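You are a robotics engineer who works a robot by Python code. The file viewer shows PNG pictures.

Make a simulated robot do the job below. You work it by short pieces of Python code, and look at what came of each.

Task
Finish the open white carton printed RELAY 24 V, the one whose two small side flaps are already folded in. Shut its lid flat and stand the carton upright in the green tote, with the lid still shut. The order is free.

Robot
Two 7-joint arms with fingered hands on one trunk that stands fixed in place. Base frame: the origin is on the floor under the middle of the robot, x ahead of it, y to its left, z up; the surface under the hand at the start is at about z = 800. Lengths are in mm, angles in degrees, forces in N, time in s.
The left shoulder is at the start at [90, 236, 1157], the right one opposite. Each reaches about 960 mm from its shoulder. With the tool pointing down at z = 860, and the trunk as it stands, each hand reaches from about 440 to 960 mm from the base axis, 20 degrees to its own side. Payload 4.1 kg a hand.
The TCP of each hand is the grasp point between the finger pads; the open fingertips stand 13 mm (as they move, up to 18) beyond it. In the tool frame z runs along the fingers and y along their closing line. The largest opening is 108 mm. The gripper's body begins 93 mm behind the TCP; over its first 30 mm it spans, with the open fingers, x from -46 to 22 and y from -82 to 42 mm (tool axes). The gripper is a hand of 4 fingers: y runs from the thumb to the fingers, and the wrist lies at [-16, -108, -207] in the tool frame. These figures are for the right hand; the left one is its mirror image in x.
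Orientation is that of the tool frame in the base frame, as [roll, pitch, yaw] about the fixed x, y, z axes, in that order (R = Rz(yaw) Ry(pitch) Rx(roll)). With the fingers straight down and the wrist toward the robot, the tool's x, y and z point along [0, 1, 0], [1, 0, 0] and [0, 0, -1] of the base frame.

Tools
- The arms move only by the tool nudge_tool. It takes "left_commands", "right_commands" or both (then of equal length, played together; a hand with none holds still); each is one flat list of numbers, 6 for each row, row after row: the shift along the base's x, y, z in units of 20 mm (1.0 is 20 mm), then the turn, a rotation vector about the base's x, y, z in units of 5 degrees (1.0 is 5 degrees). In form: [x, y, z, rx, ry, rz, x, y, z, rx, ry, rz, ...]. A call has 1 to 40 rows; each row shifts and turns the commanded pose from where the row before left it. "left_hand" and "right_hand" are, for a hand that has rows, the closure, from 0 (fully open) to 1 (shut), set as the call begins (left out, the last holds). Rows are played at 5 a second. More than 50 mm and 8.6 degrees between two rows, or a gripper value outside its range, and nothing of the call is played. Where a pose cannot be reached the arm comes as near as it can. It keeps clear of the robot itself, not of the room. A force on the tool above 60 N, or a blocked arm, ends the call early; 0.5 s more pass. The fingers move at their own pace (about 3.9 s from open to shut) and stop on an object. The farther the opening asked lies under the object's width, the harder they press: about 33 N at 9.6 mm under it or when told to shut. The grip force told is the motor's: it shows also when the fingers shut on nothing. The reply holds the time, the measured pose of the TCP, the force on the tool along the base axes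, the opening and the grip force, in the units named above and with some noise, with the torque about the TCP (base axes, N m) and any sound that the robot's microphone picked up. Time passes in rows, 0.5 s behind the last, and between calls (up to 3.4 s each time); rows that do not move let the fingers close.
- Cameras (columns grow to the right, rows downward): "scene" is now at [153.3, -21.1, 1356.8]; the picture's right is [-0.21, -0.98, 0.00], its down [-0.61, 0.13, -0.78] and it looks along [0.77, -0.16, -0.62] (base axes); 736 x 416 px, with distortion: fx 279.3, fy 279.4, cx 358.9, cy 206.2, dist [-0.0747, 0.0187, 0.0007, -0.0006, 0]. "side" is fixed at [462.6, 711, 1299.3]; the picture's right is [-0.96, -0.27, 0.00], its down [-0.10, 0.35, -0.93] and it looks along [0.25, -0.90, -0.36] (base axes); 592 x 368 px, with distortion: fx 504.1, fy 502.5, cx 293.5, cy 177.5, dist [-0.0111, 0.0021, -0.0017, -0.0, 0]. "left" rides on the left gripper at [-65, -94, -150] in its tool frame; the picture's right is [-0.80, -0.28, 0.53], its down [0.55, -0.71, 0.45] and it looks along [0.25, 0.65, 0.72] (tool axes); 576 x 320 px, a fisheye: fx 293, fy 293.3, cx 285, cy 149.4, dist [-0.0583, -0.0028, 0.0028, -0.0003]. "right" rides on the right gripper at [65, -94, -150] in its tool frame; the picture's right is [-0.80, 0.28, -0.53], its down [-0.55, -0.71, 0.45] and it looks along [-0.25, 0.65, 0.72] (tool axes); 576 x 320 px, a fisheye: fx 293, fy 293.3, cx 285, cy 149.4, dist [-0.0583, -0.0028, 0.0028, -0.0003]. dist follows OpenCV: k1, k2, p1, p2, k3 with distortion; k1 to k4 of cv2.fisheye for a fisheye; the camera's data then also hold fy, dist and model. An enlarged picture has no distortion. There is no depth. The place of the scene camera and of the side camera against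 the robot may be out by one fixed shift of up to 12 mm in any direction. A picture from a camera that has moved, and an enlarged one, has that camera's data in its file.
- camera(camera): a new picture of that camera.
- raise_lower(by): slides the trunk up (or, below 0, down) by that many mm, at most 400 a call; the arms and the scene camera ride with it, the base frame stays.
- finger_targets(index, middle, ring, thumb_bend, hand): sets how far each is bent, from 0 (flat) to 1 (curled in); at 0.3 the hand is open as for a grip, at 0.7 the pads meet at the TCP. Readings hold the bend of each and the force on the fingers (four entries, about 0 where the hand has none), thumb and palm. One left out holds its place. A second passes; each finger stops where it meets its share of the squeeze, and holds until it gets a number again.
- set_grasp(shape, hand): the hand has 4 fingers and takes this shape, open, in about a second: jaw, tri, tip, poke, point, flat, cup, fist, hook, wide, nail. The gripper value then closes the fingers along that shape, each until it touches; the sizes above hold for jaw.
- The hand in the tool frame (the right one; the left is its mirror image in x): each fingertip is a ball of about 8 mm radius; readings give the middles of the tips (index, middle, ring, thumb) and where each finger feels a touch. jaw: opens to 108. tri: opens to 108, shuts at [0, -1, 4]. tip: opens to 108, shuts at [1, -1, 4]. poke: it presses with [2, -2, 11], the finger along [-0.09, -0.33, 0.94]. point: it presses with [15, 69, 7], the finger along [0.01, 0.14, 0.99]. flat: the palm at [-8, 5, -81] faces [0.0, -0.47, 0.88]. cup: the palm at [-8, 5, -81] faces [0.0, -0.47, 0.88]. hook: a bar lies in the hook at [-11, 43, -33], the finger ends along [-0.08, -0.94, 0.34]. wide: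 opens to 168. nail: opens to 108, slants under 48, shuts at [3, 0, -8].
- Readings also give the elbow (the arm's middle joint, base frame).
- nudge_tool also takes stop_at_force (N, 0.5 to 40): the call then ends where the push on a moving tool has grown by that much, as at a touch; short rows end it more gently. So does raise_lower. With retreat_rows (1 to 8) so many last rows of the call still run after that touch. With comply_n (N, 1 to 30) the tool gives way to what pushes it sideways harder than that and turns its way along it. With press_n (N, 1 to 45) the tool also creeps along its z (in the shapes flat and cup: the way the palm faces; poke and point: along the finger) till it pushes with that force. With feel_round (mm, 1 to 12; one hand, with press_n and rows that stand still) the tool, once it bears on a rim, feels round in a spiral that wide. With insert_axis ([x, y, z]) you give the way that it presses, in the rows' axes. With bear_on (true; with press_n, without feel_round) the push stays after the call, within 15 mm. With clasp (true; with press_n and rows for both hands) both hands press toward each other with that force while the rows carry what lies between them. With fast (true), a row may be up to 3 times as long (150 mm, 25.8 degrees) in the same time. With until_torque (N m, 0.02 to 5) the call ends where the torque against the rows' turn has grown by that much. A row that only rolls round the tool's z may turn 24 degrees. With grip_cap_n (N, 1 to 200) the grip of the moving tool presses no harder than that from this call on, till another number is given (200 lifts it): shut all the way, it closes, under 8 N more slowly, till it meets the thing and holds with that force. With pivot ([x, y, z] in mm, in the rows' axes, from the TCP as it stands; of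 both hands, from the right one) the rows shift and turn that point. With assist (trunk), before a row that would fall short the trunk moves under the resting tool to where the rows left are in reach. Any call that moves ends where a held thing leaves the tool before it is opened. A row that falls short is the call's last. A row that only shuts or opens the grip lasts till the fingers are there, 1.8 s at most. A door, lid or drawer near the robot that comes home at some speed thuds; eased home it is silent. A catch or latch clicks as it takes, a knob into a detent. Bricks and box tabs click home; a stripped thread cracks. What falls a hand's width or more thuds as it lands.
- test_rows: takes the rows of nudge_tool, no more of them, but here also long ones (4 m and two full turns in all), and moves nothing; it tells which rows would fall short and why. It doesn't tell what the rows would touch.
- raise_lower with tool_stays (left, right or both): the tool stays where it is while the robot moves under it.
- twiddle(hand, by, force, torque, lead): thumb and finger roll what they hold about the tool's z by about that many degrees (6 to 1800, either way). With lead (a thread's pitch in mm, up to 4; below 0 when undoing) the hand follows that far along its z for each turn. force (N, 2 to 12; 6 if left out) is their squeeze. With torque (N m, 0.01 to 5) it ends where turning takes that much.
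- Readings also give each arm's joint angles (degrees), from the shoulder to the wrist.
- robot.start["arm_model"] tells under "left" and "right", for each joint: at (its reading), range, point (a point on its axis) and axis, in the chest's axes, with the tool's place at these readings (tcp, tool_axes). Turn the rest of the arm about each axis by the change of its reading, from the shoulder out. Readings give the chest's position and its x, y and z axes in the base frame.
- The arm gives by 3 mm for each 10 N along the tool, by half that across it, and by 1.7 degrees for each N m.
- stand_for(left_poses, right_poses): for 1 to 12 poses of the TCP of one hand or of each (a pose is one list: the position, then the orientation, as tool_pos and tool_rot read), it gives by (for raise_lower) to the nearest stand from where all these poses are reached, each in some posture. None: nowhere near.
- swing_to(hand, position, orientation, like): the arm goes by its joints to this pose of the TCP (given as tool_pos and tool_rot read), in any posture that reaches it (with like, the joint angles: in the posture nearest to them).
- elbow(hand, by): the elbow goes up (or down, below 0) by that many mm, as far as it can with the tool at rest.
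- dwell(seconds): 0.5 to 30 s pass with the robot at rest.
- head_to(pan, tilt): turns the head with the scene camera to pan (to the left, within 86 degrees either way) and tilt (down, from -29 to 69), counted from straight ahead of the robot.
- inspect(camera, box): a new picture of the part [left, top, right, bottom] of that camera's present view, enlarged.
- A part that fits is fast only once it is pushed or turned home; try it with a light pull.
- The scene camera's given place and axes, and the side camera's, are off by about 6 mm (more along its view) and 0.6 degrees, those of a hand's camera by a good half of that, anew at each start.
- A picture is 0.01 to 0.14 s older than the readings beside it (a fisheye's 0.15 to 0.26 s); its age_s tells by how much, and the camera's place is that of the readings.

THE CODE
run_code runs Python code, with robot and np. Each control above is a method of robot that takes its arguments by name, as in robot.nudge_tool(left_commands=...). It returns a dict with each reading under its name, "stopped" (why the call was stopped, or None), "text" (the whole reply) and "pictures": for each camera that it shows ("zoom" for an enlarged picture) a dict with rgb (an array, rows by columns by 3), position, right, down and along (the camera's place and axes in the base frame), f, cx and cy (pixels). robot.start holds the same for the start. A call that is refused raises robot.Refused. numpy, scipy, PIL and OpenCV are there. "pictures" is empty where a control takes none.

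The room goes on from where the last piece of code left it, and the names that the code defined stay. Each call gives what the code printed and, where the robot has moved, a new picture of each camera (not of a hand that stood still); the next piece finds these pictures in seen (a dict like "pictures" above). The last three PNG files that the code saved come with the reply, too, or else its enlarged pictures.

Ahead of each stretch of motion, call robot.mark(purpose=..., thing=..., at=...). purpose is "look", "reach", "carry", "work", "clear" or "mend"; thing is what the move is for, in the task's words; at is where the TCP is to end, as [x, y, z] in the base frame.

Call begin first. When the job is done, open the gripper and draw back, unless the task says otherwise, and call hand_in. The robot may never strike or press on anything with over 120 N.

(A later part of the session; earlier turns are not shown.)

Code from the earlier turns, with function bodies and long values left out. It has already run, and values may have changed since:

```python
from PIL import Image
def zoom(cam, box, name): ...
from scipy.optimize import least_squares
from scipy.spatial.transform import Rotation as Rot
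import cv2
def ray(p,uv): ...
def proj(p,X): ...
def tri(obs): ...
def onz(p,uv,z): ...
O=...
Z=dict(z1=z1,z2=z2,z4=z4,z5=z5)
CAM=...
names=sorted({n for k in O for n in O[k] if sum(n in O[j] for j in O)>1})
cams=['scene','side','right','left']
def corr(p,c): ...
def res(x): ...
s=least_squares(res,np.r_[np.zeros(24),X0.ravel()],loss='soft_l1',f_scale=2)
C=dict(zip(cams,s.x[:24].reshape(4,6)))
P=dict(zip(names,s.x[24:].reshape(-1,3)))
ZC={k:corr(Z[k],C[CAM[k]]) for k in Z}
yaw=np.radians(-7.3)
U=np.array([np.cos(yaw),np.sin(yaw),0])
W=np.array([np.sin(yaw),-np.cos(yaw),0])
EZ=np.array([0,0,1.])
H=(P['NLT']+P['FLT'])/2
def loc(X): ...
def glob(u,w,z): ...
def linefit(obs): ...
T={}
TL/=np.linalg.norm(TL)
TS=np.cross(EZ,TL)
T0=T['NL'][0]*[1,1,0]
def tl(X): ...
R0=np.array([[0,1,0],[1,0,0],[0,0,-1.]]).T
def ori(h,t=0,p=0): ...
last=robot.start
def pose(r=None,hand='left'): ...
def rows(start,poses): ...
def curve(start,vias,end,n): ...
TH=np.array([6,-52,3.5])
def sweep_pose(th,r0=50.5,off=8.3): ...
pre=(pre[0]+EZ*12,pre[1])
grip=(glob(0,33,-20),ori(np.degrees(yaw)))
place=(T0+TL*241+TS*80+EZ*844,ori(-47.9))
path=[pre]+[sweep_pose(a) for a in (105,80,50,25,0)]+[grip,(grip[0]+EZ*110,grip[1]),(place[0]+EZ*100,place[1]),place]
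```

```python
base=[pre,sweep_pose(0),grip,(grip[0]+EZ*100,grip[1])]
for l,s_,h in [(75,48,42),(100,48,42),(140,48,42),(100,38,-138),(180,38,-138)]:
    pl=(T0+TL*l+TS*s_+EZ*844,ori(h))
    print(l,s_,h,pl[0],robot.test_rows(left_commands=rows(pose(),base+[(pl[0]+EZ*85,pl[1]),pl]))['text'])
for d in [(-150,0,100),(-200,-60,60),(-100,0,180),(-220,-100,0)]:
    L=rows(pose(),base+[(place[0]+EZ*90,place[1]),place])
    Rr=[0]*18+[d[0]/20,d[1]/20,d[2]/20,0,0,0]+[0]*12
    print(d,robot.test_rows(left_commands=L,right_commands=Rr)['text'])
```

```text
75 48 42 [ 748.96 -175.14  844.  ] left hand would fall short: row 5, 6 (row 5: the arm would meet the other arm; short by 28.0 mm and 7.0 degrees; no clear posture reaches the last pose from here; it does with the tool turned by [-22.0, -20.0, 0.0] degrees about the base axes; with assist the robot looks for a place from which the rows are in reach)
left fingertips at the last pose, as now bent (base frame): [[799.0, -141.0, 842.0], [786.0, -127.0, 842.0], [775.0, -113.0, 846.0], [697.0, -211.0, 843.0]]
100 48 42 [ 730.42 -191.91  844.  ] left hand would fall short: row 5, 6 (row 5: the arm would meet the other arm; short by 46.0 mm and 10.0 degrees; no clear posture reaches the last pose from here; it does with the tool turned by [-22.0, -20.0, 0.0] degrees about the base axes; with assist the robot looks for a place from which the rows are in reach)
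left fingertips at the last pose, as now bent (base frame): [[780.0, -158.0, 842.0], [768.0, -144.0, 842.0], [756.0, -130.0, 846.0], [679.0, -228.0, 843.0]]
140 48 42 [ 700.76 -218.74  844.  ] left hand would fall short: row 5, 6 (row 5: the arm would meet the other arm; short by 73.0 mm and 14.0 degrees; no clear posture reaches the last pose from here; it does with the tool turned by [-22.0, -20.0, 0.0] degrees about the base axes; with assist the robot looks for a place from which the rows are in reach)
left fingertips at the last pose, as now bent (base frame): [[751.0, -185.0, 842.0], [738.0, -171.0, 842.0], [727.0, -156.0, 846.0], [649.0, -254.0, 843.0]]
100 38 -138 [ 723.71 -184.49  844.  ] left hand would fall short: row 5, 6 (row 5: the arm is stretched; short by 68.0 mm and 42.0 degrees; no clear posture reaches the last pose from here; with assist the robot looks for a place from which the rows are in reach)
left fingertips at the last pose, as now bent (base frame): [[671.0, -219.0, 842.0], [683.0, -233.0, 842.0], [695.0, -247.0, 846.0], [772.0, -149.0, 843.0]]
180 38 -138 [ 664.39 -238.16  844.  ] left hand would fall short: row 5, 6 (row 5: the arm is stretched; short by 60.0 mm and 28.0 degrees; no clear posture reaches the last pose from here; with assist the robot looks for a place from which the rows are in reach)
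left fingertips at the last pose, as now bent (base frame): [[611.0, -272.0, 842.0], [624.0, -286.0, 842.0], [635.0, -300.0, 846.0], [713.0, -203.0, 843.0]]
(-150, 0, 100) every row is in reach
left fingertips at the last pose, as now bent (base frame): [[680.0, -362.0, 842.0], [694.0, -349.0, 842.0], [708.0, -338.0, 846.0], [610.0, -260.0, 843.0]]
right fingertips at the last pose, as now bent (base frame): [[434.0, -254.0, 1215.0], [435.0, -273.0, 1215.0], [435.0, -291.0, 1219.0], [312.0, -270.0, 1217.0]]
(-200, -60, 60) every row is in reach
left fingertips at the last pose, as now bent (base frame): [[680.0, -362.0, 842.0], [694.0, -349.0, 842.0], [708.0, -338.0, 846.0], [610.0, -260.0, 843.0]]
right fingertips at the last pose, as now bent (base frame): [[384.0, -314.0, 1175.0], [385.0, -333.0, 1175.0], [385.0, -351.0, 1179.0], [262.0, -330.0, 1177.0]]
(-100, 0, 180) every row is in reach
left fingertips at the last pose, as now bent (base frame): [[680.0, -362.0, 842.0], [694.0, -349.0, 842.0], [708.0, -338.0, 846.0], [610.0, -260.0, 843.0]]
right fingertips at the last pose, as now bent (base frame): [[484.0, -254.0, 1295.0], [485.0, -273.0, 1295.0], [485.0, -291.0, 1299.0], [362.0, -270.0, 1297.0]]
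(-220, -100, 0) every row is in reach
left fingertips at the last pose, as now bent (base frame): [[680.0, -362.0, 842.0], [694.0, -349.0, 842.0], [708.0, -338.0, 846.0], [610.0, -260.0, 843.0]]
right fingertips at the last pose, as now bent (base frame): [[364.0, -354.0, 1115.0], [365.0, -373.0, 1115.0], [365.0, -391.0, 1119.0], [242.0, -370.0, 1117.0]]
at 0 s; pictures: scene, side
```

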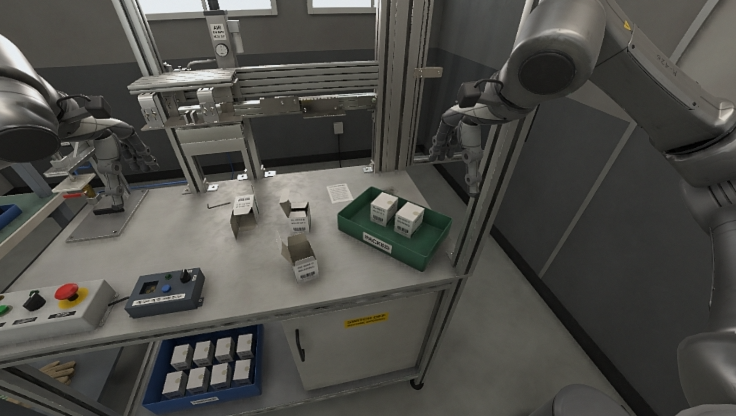

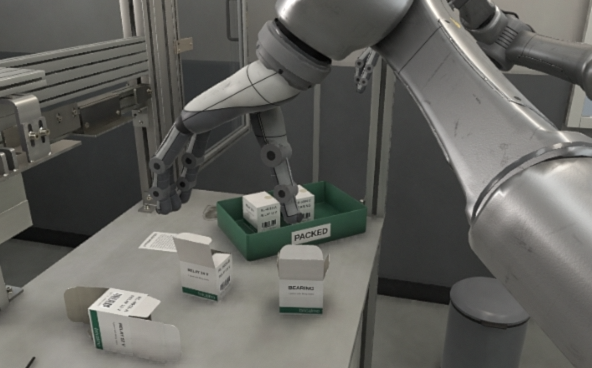

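```python
zg=zoom('scene',[125,60,385,200],'zg.png');zh=zoom('side',[0,30,170,210],'zh.png');zi=zoom('left',[130,0,350,130],'zi.png')
```

```text
{'position': array([ 153.3,  -21.1, 1356.8]), 'right': array([-0.21, -0.98,  0.  ]), 'down': array([-0.61,  0.13, -0.78]), 'along': array([ 0.77, -0.16, -0.62]), 'f': 747.0, 'cx': 664.4, 'cy': 424.2, 'age_s': 0.099} (416, 736, 3)
{'position': array([ 462.6,  711. , 1299.3]), 'right': array([-0.96, -0.27,  0.  ]), 'down': array([-0.1 ,  0.35, -0.93]), 'along': array([ 0.25, -0.9 , -0.36]), 'f': 1038.6, 'cx': 635.5, 'cy': 305.1, 'age_s': 0.091} (373, 592, 3)
{'position': array([ 540.3,  218.9, 1253.2]), 'right': array([-0.28, -0.8 , -0.53]), 'down': array([-0.71,  0.55, -0.45]), 'along': array([ 0.65,  0.25, -0.72]), 'f': 613.5, 'cx': 420.1, 'cy': 510.8, 'age_s': 0.195} (576, 576, 3)
at 0 s; pictures: zg.png, zh.png, zi.png
```

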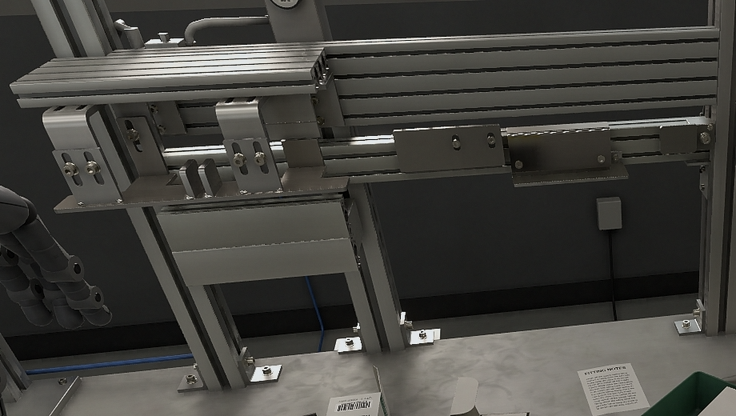

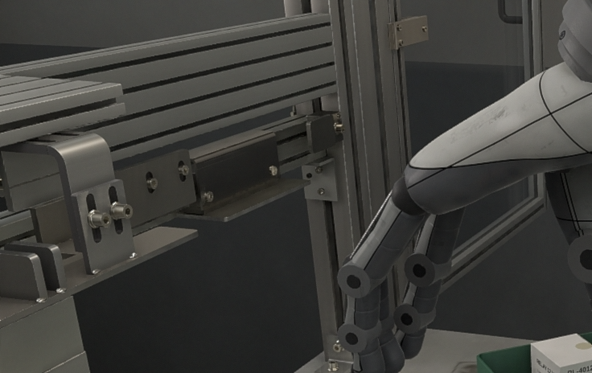

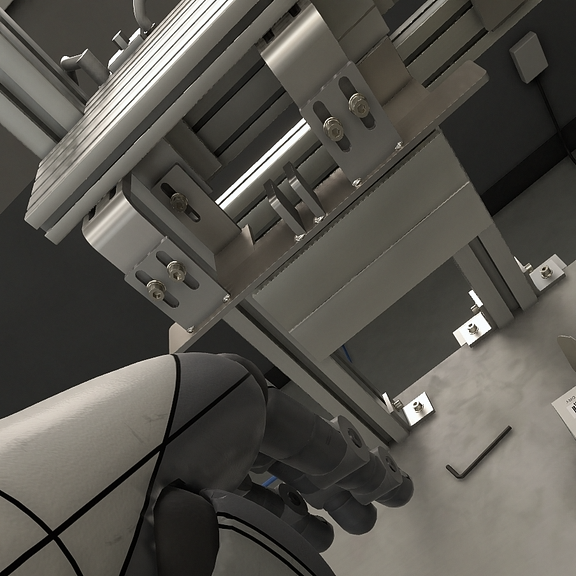

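```python
g,h_,i_=corr(zg,C['scene']),corr(zh,C['side']),corr(zi,C['left'])
print(tri([(g,(345,191)),(h_,(197,232)),(i_,(487,74))]),tri([(g,(260,159)),(h_,(127,211)),(i_,(358,103))]))
st=pose()
app=curve(st,[[770,150,1000]],pre,16)
print(np.abs(np.array(rows(st,app)).reshape(-1,6)).max(0))
for p,R in app[8:]: print(p,p+R@TH,p+R@np.array([28,53,0]))
print(robot.test_rows(left_commands=rows(st,app))['text'])
```

```text
(array([ 929.49,  136.74, 1091.98]), [2.3, 1.2, 1.2]) (array([ 924.28,  203.88, 1127.69]), [1.1, 0.9, 1.9])
[1.09 1.02 0.85 0.56 0.03 0.13]
[ 769.22  150.69 1000.61] [717.68 159.27 995.91] [824.01 173.27 991.61]
[790.54 132.3  983.59] [739.09 141.22 978.62] [845.55 153.81 973.38]
[810.71 115.71 967.11] [759.34 124.94 961.87] [865.91 136.16 955.82]
[828.95 101.33 951.92] [777.65 110.84 946.44] [884.31 120.8  939.71]
[844.49  89.53 938.82] [793.25  99.26 933.12] [899.97 108.14 925.86]
[856.53  80.65 928.57] [805.34  90.54 922.7 ] [912.1   98.58 915.05]
[864.3   75.03 921.92] [813.15  85.02 915.93] [919.93  92.51 908.04]
[867.06  73.06 919.55] [815.92  83.09 913.52] [922.71  90.38 905.55]
every row is in reach
left fingertips at the last pose, as now bent (base frame): [[925.0, 56.0, 922.0], [927.0, 72.0, 913.0], [930.0, 89.0, 907.0], [806.0, 86.0, 916.0]]
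at 0 s; pictures: scene, side
```

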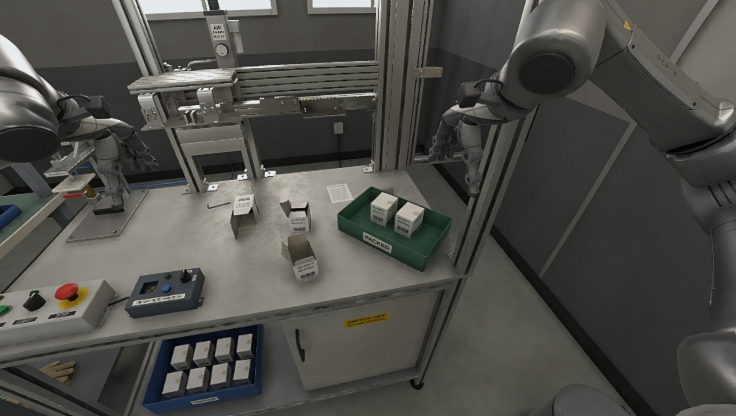

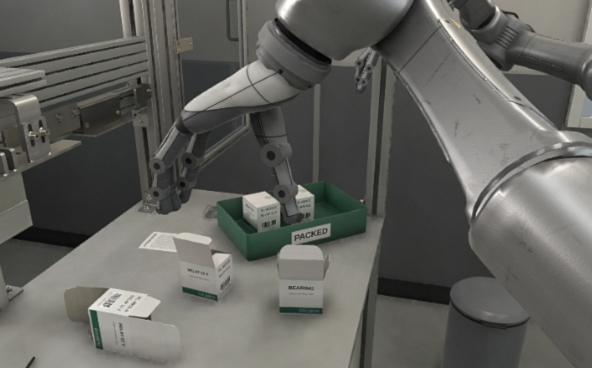

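```python
pl_=tri([(g,(357,272)),(i_,(494,222))]);print(pl_)
assert pl_[0][0]>960
def show(r):
    for k in ['stopped','time_s','left_tool_pos','left_tool_rot','left_ft_force','left_ft_torque','left_finger_gap','left_finger_force','left_bend','left_finger forces','left_fingertips','left_joint angles','left_elbow','chest position']: print(k,r.get(k))
    print([l for l in r['text'].split('\n') if not l.startswith(('left_','right_','chest','trunk','head','time_s'))],{k:r[k] for k in r if k not in robot.start})
robot.mark(purpose='reach',thing='lid of the RELAY 24 V carton',at=[float(v) for v in pre[0]])
last=robot.nudge_tool(left_commands=rows(st,app),left_hand=0.167);cmd=pre
show(last)
a1=zoom('scene',[265,180,335,245],'a1.png');a2=zoom('right',[100,0,180,90],'a2.png');a3=zoom('side',[150,200,260,310],'a3.png')
```

```text
(array([1013.25,  163.58,  965.24]), [1.1, 1.1])
stopped None
time_s 4.3
left_tool_pos [865.4, 74.6, 921.1]
left_tool_rot [179.9, 30.0, 82.5]
left_ft_force [-0.5, 0.0, 0.9]
left_ft_torque [0.02, -0.04, -0.01]
left_finger_gap 90.4
left_finger_force 0.1
left_bend [0.37, 0.37, 0.37, 0.37]
left_finger forces [0.0, 0.0, 0.1, 0.0, 0.0, 0.0]
left_fingertips [[-9.1, 51.8, 4.2], [10.6, 52.1, 4.5], [26.5, 52.7, 0.5], [6.0, -51.8, 2.7]]
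left_joint angles [66.8, 28.3, -43.1, 61.1, 66.1, -54.9, 37.9]
left_elbow [450.6, 323.3, 1051.1]
chest position [5.2, -2.4, 1144.5]
["left joints allow a turn about the tool's z of: [30.0, -60.0]"] {"left joints allow a turn about the tool's z of": [30.0, -60.0]}
{'position': array([ 154.4,  -22.2, 1356.6]), 'right': array([-0.21, -0.98,  0.  ]), 'down': array([-0.61,  0.13, -0.78]), 'along': array([ 0.77, -0.16, -0.62]), 'f': 1770.6, 'cx': 744.0, 'cy': 167.7, 'age_s': 0.095} (416, 736, 3)
{'position': array([ 431.4, -199.2, 1269.1]), 'right': array([ 0.29, -0.8 ,  0.53]), 'down': array([-0.71, -0.55, -0.45]), 'along': array([ 0.65, -0.25, -0.72]), 'f': 1159.5, 'cx': 1021.5, 'cy': 825.8, 'age_s': 0.231} (576, 576, 3)
{'position': array([ 462.6,  711. , 1299.3]), 'right': array([-0.96, -0.27,  0.  ]), 'down': array([-0.1 ,  0.35, -0.93]), 'along': array([ 0.25, -0.9 , -0.36]), 'f': 1697.7, 'cx': 594.6, 'cy': -76.0, 'age_s': 0.086} (373, 592, 3)
at 4 s; pictures: scene, left, side, a1.png, a2.png, a3.png
```

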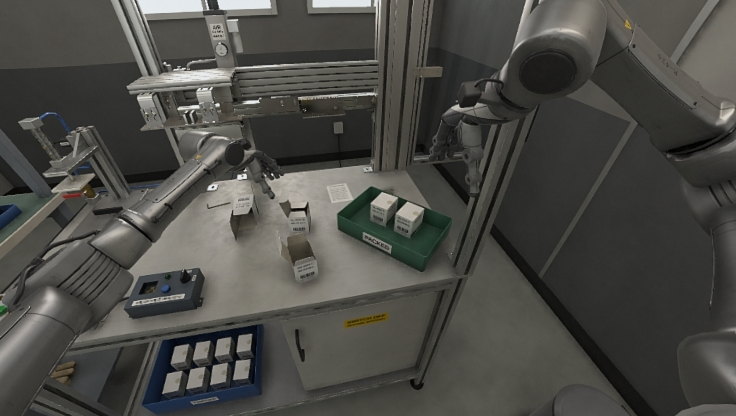

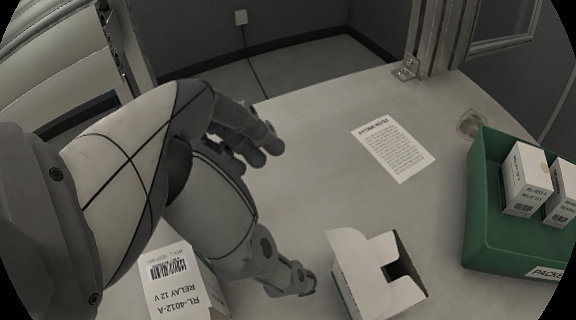

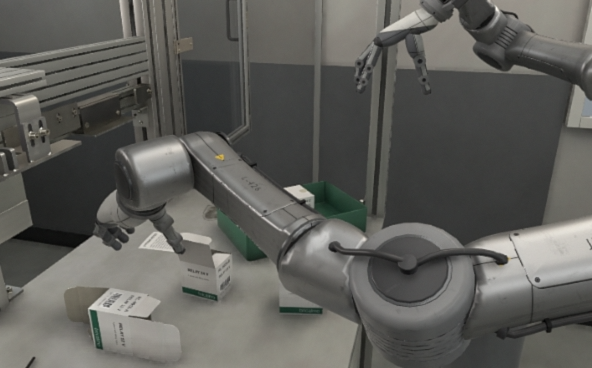

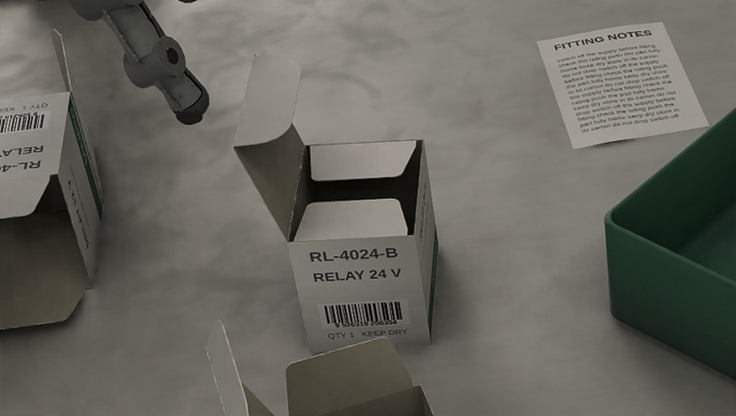

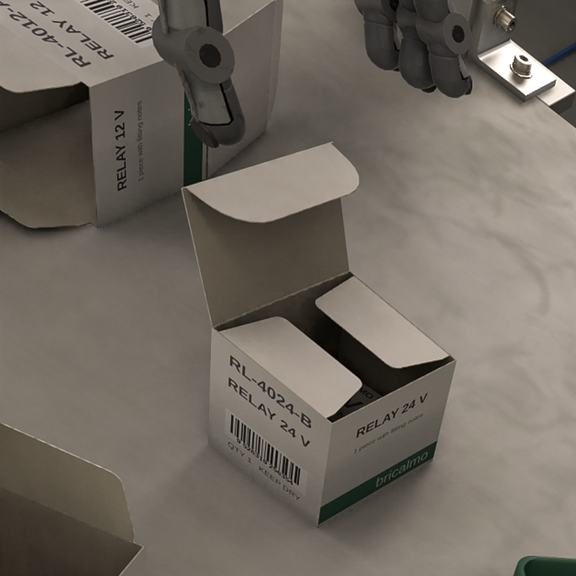

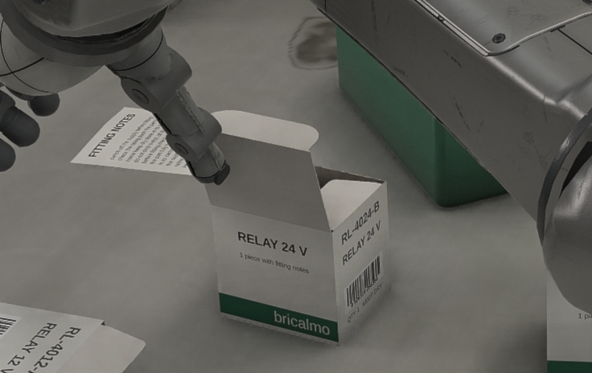

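```python
def overlay(p,cam,name,r=None,th=None,extra=[]):
    q=corr(p,C[cam]);im=np.ascontiguousarray(p['rgb']).copy()
    pp,R=pose(r)
    for t in (r or last)['left_fingertips']:
        X=pp+R@np.array(t);uv=proj(q,X)[0];rad=8*q['f']/((X-q['position'])@q['along'])
        cv2.circle(im,tuple(int(round(v)) for v in uv),int(rad),(0,255,0),1)
    pts=[glob(u,w,z) for u in(-35.25,35.25) for w in (0,54.3) for z in (0,-64.6)]+list(extra)
    if th is not None: pts+=[glob(u,54.5*np.cos(np.radians(th)),54.5*np.sin(np.radians(th))) for u in(-34.5,34.5)]
    for uv in proj(q,np.array(pts)): cv2.circle(im,tuple(int(round(v)) for v in uv),2,(255,0,0),-1)
    Image.fromarray(im).save(name)
a4=robot.inspect(camera='left',box=[270,200,440,320])['pictures']['zoom']
overlay(a1,'scene','o1.png',th=105.5);overlay(a2,'right','o2.png',th=105.5);overlay(a4,'left','o3.png',th=105.5)
pp,R=pose();print(pp+R@np.array(last['left_fingertips'][3]))
print(tri([(corr(a1,C['scene']),(192,103)),(corr(a2,C['right']),(223,124)),(corr(a3,C['side']),(208,167))]))
r=robot.camera(camera='left');print(r['text'])
```

```text
[814.54  85.13 915.68]
(array([821.91,  82.98, 907.58]), [0.5, 0.5, 0.2])
taken
at 4 s; pictures: o1.png, o2.png, o3.png
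```

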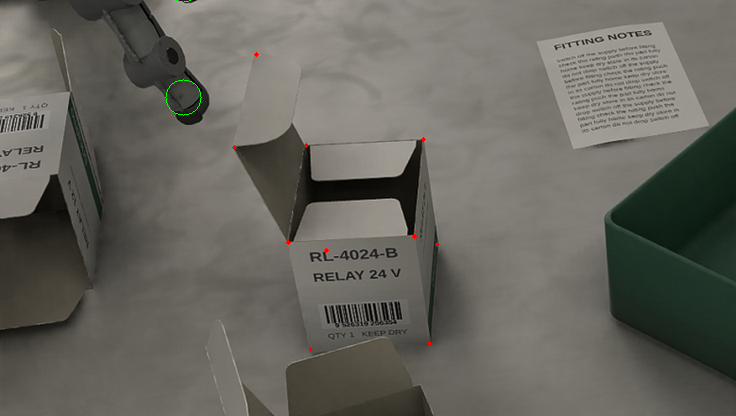

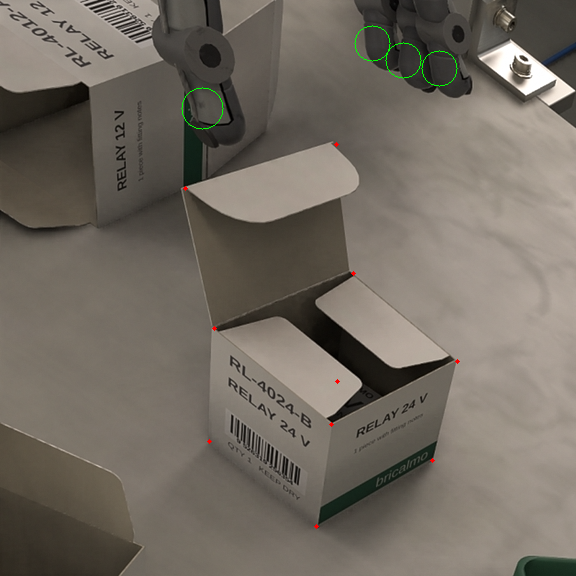

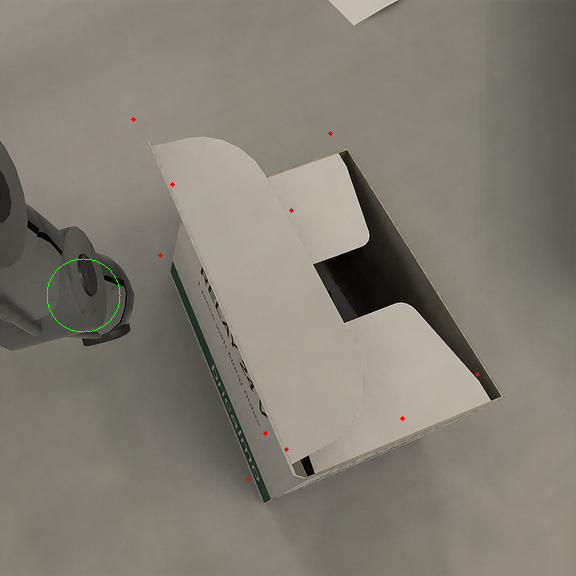

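```python
a5=zoom('left',[340,100,450,195],'a5.png');a6=zoom('left',[490,130,576,235],'a6.png');a7=zoom('left',[215,105,305,185],'a7.png')
for p in (a4,a5,a6,a7): print(p['position']-R@np.array([-65,-94,-150]))
```

```text
{'position': array([ 773. ,  103.2, 1084.1]), 'right': array([-0.4 , -0.91, -0.06]), 'down': array([-0.67,  0.34, -0.66]), 'along': array([ 0.63, -0.23, -0.75]), 'f': 1236.3, 'cx': -235.4, 'cy': 297.5, 'age_s': 0.191} (576, 576, 3)
{'position': array([ 773. ,  103.2, 1084.1]), 'right': array([-0.4 , -0.91, -0.06]), 'down': array([-0.67,  0.34, -0.66]), 'along': array([ 0.63, -0.23, -0.75]), 'f': 533.9, 'cx': -471.3, 'cy': 166.1, 'age_s': 0.191} (576, 576, 3)
{'position': array([ 773. ,  103.2, 1084.1]), 'right': array([-0.4 , -0.91, -0.06]), 'down': array([-0.67,  0.34, -0.66]), 'along': array([ 0.63, -0.23, -0.75]), 'f': 1825.6, 'cx': 450.2, 'cy': 316.8, 'age_s': 0.191} (576, 576, 3)
[864.02  72.43 921.84]
[864.02  72.43 921.84]
[864.02  72.43 921.84]
[864.02  72.43 921.84]
at 4 s; pictures: a5.png, a6.png, a7.png
```

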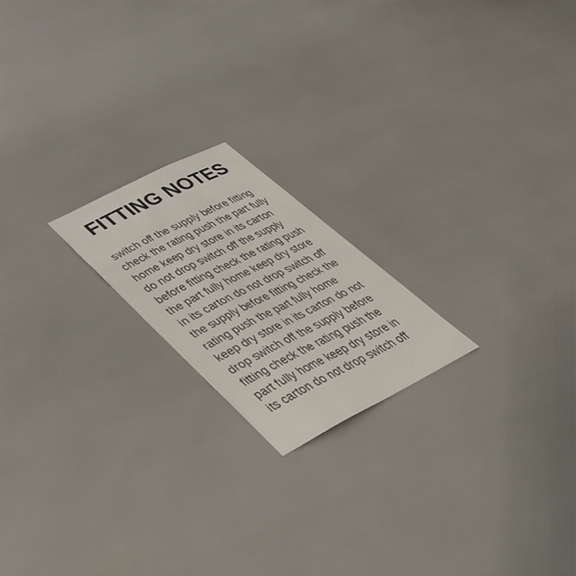

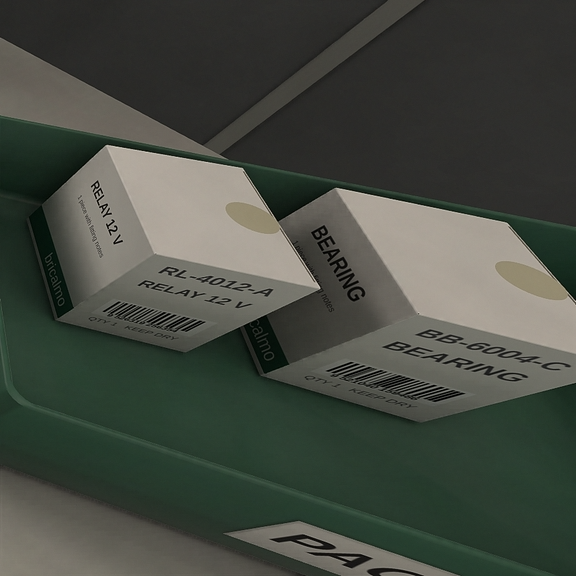

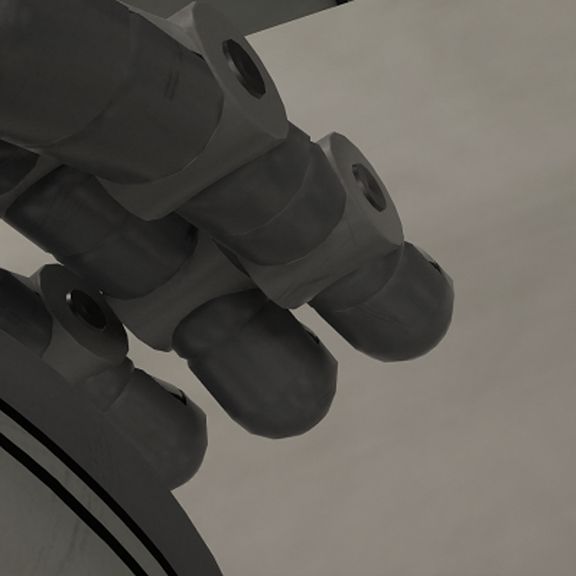

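```python
a8=zoom('side',[85,205,195,265],'a8.png');a9=zoom('scene',[245,160,305,205],'a9.png');a10=zoom('side',[340,45,445,105],'a10.png')
overlay(a8,'side','a8.png');overlay(a9,'scene','a9.png')
pr,Rr_=pose(hand='right');print(pr,proj(corr(a10,C['side']),np.array([pr+Rr_@np.array(t) for t in last['right_fingertips']])))
```

```text
{'position': array([ 462.6,  711. , 1299.3]), 'right': array([-0.96, -0.27,  0.  ]), 'down': array([-0.1 ,  0.35, -0.93]), 'along': array([ 0.25, -0.9 , -0.36]), 'f': 2701.0, 'cx': 1120.1, 'cy': -123.9, 'age_s': 0.086} (373, 592, 3)
{'position': array([ 154.4,  -22.2, 1356.6]), 'right': array([-0.21, -0.98,  0.  ]), 'down': array([-0.61,  0.13, -0.78]), 'along': array([ 0.77, -0.16, -0.62]), 'f': 2548.2, 'cx': 1141.2, 'cy': 427.3, 'age_s': 0.095} (416, 736, 3)
{'position': array([ 462.6,  711. , 1299.3]), 'right': array([-0.96, -0.27,  0.  ]), 'down': array([-0.1 ,  0.35, -0.93]), 'along': array([ 0.25, -0.9 , -0.36]), 'f': 2838.9, 'cx': -262.1, 'cy': 765.3, 'age_s': 0.086} (373, 592, 3)
[ 523.9 -264.  1118.5] [[132.42 258.32]
 [137.93 250.03]
 [146.85 227.7 ]
 [503.31 265.66]]
at 4 s; pictures: a10.png, a8.png, a9.png
```

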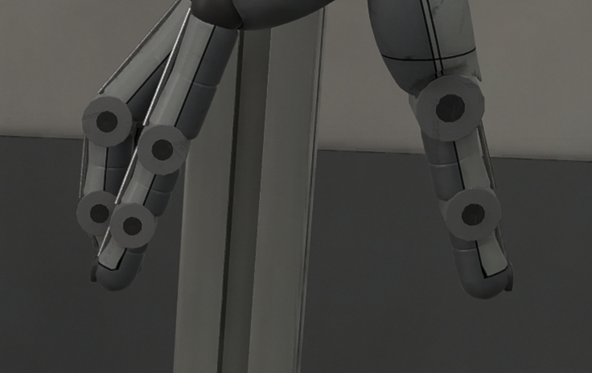

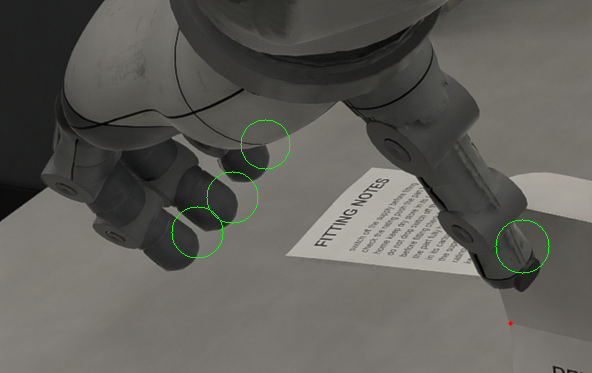

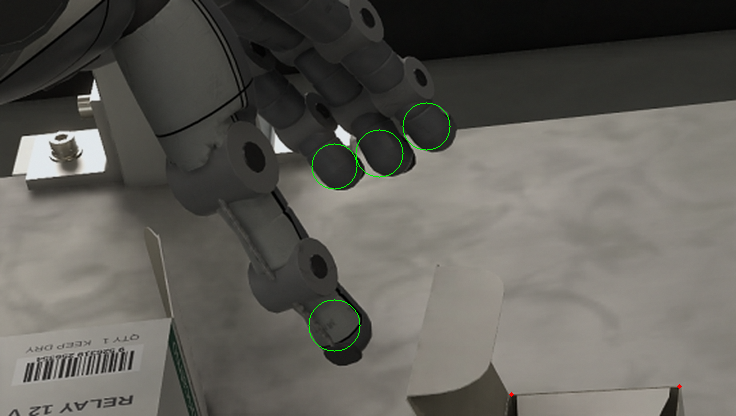

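```python
Z.update(a2=a2,a4=a4,a5=a5,a6=a6,a7=a7,a8=a8,a9=a9,a10=a10)
CAM.update(a2='right',a4='left',a5='left',a6='left',a7='left',a8='side',a9='scene',a10='side')
O['a4']=dict(FRT=(347,150),NRT=(502,398),LF=(149,143),LN=(295,476),NLB=(264,502),FLB=(170,271),t3=(96,290))
O['a5']=dict(qFL=(47,223),qFR=(227,142),qNR=(480,347),qNL=(282,456))
O['a6']=dict(aFLT=(107,145),aFRT=(243,168),aNRT=(320,290),aNLT=(154,255),aNLB=(56,320),aNRB=(187,352),bFLT=(336,188),bFRT=(508,223),bNLT=(417,314),bNLB=(261,376),bNRB=(420,423),pTL=(298,521),pBL=(224,533))
O['a7']=dict(t0=(400,307),t1=(280,381),t2=(150,435))
O['a8']=dict(t0=(245,157),t1=(213,205),t2=(174,244),t3=(503,262))
O['a9']=dict(t0=(432,129),t1=(391,154),t2=(341,168),t3=(346,333))
O['a2']=dict(t0=(453,79),t1=(421,73),t2=(386,52),t3=(223,124))
O['a10']=dict(r0=(118,268),r3=(482,274))
KN={f't{i}':pp+R@np.array(t) for i,t in enumerate(last['left_fingertips'])}
KN.update({f'r{i}':pr+Rr_@np.array(t) for i,t in enumerate(last['right_fingertips'])})
def res2(x):
    r=list(res(x));C_=dict(zip(cams,x[:24].reshape(4,6)))
    for k in O:
        for n in O[k]:
            if n in KN:
                o,d=ray(corr(Z[k],C_[CAM[k]]),O[k][n]);r+=list(np.cross(KN[n]-o,d)/1.0)
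    return np.array(r)
sA=least_squares(res,s.x,loss='soft_l1',f_scale=2);sB=least_squares(res2,s.x,loss='soft_l1',f_scale=2)
for ss in (sA,sB):
    C=dict(zip(cams,ss.x[:24].reshape(4,6)));P=dict(zip(names,ss.x[24:].reshape(-1,3)))
    print(C,np.sqrt(np.mean(ss.fun**2)))
    for n in names[:9]: print(n,P[n])
    for n in ['t0','t1','t2','t3']:
        X,e=tri([(corr(Z[k],C[CAM[k]]),O[k][n]) for k in O if n in O[k]]);print(n,X-KN[n],e)
```

```text
Traceback (most recent call last):
  File "code17", line 20, in <module>
    sA=least_squares(res,s.x,loss='soft_l1',f_scale=2);sB=least_squares(res2,s.x,loss='soft_l1',f_scale=2)
  File "code6", line 26, in res
    r+=list(((proj(p,np.array([X[n] for n in ns]))-np.array([O[k][n] for n in ns]))/1.0).ravel())
              ~~~~^^^^^^^^^^^^^^^^^^^^^^^^^^^^^^^^
  File "code3", line 15, in proj
    X=np.atleast_2d(X)-p['position']
      ~~~~~~~~~~~~~~~~^~~~~~~~~~~~~~
ValueError: operands could not be broadcast together with shapes (1,0) (3,)
at 4 s; pictures: none, as the robot has not moved
```

```python
def res(x):
    C=dict(zip(cams,x[:24].reshape(4,6)));X=dict(zip(names,x[24:].reshape(-1,3)));r=[]
    for k in O:
        p=corr(Z[k],C[CAM[k]]);ns=[n for n in O[k] if n in X]
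        if ns: r+=list(((proj(p,np.array([X[n] for n in ns]))-np.array([O[k][n] for n in ns]))/(2.0 if k=='a6' else 1.0)).ravel())
    for c in cams:
        s=(7,.45) if c in('scene','side') else (2.5,.3)
        r+=list(C[c][:3]/(s[0]*np.array([1,1,1.6])))+list(C[c][3:]/s[1])
    t=np.array([X[n][2] for n in ['NRB','NLB','FLB','qFL','qFR','qNL','qNR','cNRB','cNLB']]);r+=list((t-t.mean())/0.7)
    return np.array(r)
sA=least_squares(res,s.x,loss='soft_l1',f_scale=2);sB=least_squares(res2,s.x,loss='soft_l1',f_scale=2)
for ss in (sA,sB):
    C=dict(zip(cams,ss.x[:24].reshape(4,6)));P=dict(zip(names,ss.x[24:].reshape(-1,3)))
    print(C,np.sqrt(np.mean(ss.fun**2)))
    for n in names[:9]: print(n,P[n])
    for n in ['t0','t1','t2','t3']:
        X,e=tri([(corr(Z[k],C[CAM[k]]),O[k][n]) for k in O if n in O[k]]);print(n,X-KN[n],e)
for a,b in [('NLT','NRT'),('FLT','FRT'),('NLT','FLT'),('NRT','FRT'),('NLT','LN'),('FLT','LF'),('LN','LF'),('NLT','NLB')]:
    print(a,b,P[b]-P[a],np.linalg.norm(P[b]-P[a]))
```

```text
{'scene': array([-4.95, -8.41,  0.71,  0.35,  0.3 , -0.06]), 'side': array([ 1.25, -5.96,  7.12,  0.2 ,  0.73, -0.  ]), 'right': array([-1.9 , -1.1 , -1.15, -0.02, -0.15,  0.08]), 'left': array([ 3.6 , -1.16, -4.56,  0.05,  0.45,  0.34])} 0.7125985183665747
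FLB [835.15  39.06 804.92]
FLT [835.01  38.76 868.13]
FRT [827.69 -13.96 868.45]
LF [835.93  53.37 919.53]
LN [768.64  61.83 920.57]
NLB [766.46  47.97 805.52]
NLT [766.9   47.53 868.59]
NRB [759.89  -5.84 805.63]
NRT [759.64  -4.99 869.1 ]
t0 [-3.59 -4.31  0.98] [0.4, 0.0, 0.7, 0.6]
t1 [-3.05 -5.9   1.62] [0.3, 0.3, 0.4, 0.5]
t2 [-2.93 -4.24  1.55] [0.4, 0.2, 0.5, 0.1]
t3 [-1.93 -5.1  -0.3 ] [0.7, 0.2, 0.7, 0.2]
{'scene': array([-6.06, -8.62, -1.31,  0.25,  0.09,  0.2 ]), 'side': array([-1.96, -8.3 , -1.25, -0.08,  0.8 ,  0.01]), 'right': array([-3.12, -1.68, -1.08,  0.06, -0.4 ,  0.3 ]), 'left': array([-0.88, -1.58, -4.45, -0.17,  0.31,  0.58])} 0.7293122829846413
FLB [837.19  44.11 803.17]
FLT [837.15  43.59 866.9 ]
FRT [829.64  -9.45 867.03]
LF [838.13  57.94 918.66]
LN [770.48  66.47 919.78]
NLB [768.08  53.16 804.  ]
NLT [768.63  52.34 867.5 ]
NRB [761.46  -0.96 803.95]
NRT [761.27  -0.43 867.77]
t0 [-0.94  0.26  0.05] [0.6, 0.1, 0.7, 0.5]
t1 [-0.37 -1.19  0.72] [0.2, 0.3, 0.4, 0.4]
t2 [-0.21  0.59  0.69] [0.3, 0.2, 0.4, 0.0]
t3 [ 0.2  -0.32 -1.08] [0.7, 0.1, 0.7, 0.2]
NLT NRT [ -7.37 -52.77   0.27] 53.27878042006576
FLT FRT [ -7.51 -53.03   0.13] 53.560987434561525
NLT FLT [68.52 -8.75 -0.6 ] 69.07504064538062
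NRT FRT [68.37 -9.02 -0.74] 68.96842453826082
NLT LN [ 1.84 14.13 52.28] 54.18765391580042
FLT LF [ 0.98 14.35 51.77] 53.728284738773546
LN LF [67.66 -8.53 -1.12] 68.20273614915794
NLT NLB [ -0.56   0.82 -63.5 ] 63.50966726842178
at 4 s; pictures: none, as the robot has not moved
```

```python
H=(P['NLT']+P['FLT'])/2
yaw=np.radians(-7.5);U=np.array([np.cos(yaw),np.sin(yaw),0]);W=np.array([np.sin(yaw),-np.cos(yaw),0])
TH=np.array([6,-51.8,3.2])
def overlay(p,cam,name,r=None,th=None,extra=[]):
    q=corr(p,C[cam]);im=np.ascontiguousarray(p['rgb']).copy()
    pp,R=pose(r)
    for t in (r or last)['left_fingertips']:
        X=pp+R@np.array(t);uv=proj(q,X)[0];rad=8*q['f']/((X-q['position'])@q['along'])
        cv2.circle(im,tuple(int(round(v)) for v in uv),int(rad),(0,255,0),1)
    pts=[glob(u,w,z) for u in(-34.5,34.5) for w in (0,53.4) for z in (0,-63.6)]+list(extra)
    if th is not None: pts+=[glob(u,53.5*np.cos(np.radians(th)),53.5*np.sin(np.radians(th))) for u in(-34.2,34.2)]
    for uv in proj(q,np.array(pts)): cv2.circle(im,tuple(int(round(v)) for v in uv),1,(255,0,0),-1)
    Image.fromarray(im).save(name)
def insp(cam,box): return robot.inspect(camera=cam,box=box)['pictures']['zoom']
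st=pose()
c0=sweep_pose(105,49)
path=[(st[0]*.65+c0[0]*.35,c0[1]),(st[0]*.25+c0[0]*.75-EZ*1.5,c0[1])]+[sweep_pose(a,49) for a in np.linspace(104,62,8)]
robot.mark(purpose='work',thing='lid of the RELAY 24 V carton',at=[float(v) for v in path[-1][0]])
last=robot.nudge_tool(left_commands=rows(st,path),stop_at_force=5)
show(last);print(path[-1][0])
b1=insp('scene',[265,185,335,240]);b2=insp('right',[100,10,175,85]);b3=insp('left',[240,210,400,320])
overlay(b1,'scene','o1.png',th=62);overlay(b2,'right','o2.png',th=62);overlay(b3,'left','o3.png',th=62)
```

```text
stopped None
time_s 7.0
left_tool_pos [852.4, 22.0, 916.5]
left_tool_rot [179.8, 16.7, 82.6]
left_ft_force [0.6, 0.8, 0.5]
left_ft_torque [0.0, 0.01, 0.03]
left_finger_gap 90.4
left_finger_force 0.0
left_bend [0.37, 0.37, 0.37, 0.37]
left_finger forces [0.1, 0.0, 0.0, 0.1, 0.0, 0.1]
left_fingertips [[-9.1, 51.8, 4.2], [10.6, 52.1, 4.5], [26.5, 52.7, 0.5], [6.0, -51.8, 2.7]]
left_joint angles [70.7, 24.2, -52.0, 64.2, 53.2, -60.1, 48.4]
left_elbow [459.6, 289.3, 1059.5]
chest position [6.5, -2.0, 1144.3]
["left joints allow a turn about the tool's z of: [40.0, -60.0]"] {"left joints allow a turn about the tool's z of": [40.0, -60.0]}
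[851.82  22.76 915.5 ]
at 7 s; pictures: scene, left, side, o1.png, o2.png, o3.png
```

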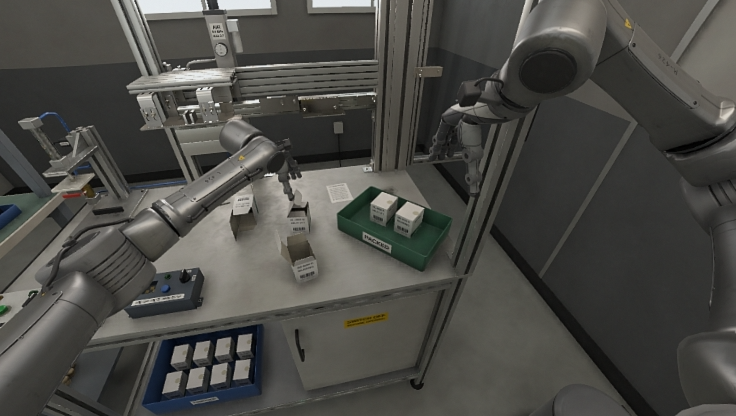

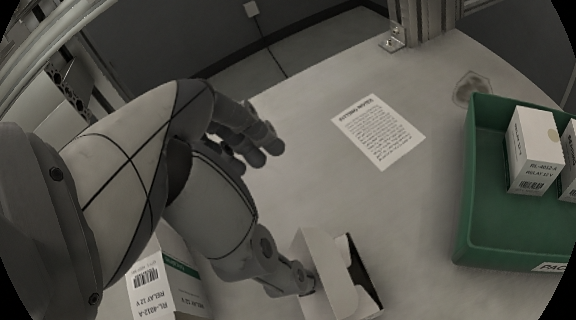

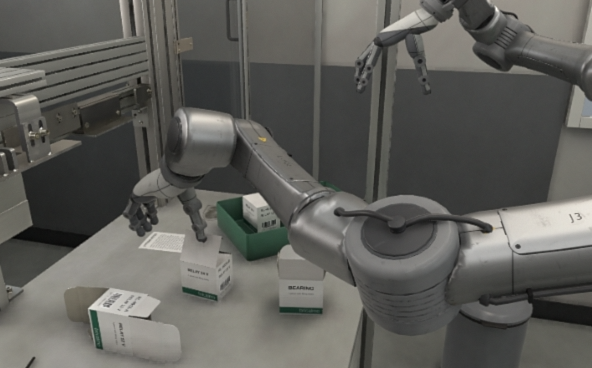

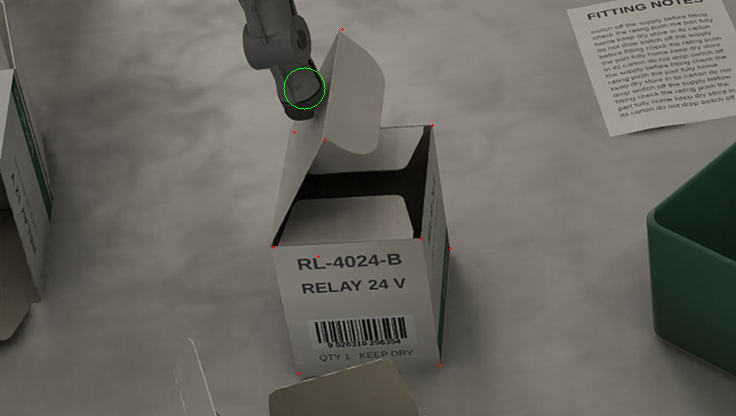

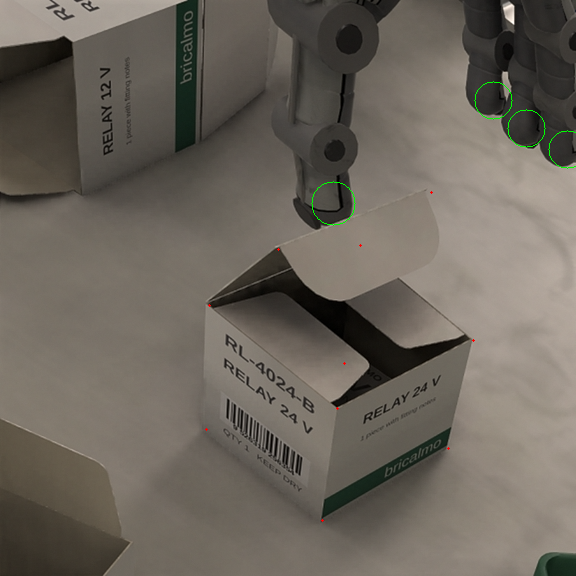

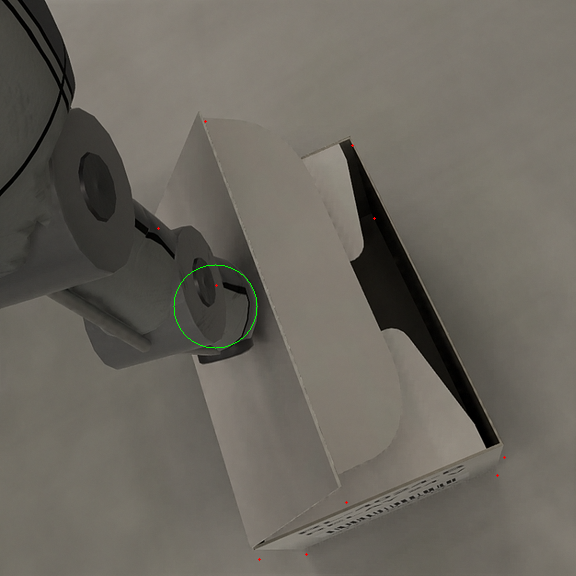

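```python
st=path[-1]
path=[sweep_pose(a,49) for a in np.linspace(62,25,8)[1:]]
robot.mark(purpose='work',thing='lid of the RELAY 24 V carton',at=[float(v) for v in path[-1][0]])
last=robot.nudge_tool(left_commands=rows(st,path),stop_at_force=5)
show(last);print(path[-1][0])
b1=insp('scene',[275,195,325,235]);b2=insp('right',[112,25,168,85]);b3=insp('left',[240,210,380,320])
overlay(b1,'scene','o1.png',th=25);overlay(b2,'right','o2.png',th=25);overlay(b3,'left','o3.png',th=25)
```

```text
stopped None
time_s 8.9
left_tool_pos [848.4, -0.6, 895.4]
left_tool_rot [179.9, 4.8, 82.7]
left_ft_force [-0.6, 0.1, 0.5]
left_ft_torque [0.02, -0.01, 0.01]
left_finger_gap 90.4
left_finger_force 0.1
left_bend [0.37, 0.37, 0.37, 0.37]
left_finger forces [0.0, 0.1, 0.0, 0.0, 0.0, 0.0]
left_fingertips [[-9.1, 51.8, 4.2], [10.6, 52.1, 4.5], [26.5, 52.7, 0.5], [6.0, -51.8, 2.7]]
left_joint angles [73.7, 19.0, -58.4, 60.2, 46.1, -64.2, 50.3]
left_elbow [462.8, 248.8, 1068.7]
chest position [6.6, -2.4, 1144.3]
["left joints allow a turn about the tool's z of: [50.0, -50.0]"] {"left joints allow a turn about the tool's z of": [50.0, -50.0]}
[849.07   1.85 895.88]
at 9 s; pictures: scene, left, side, o1.png, o2.png, o3.png
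```

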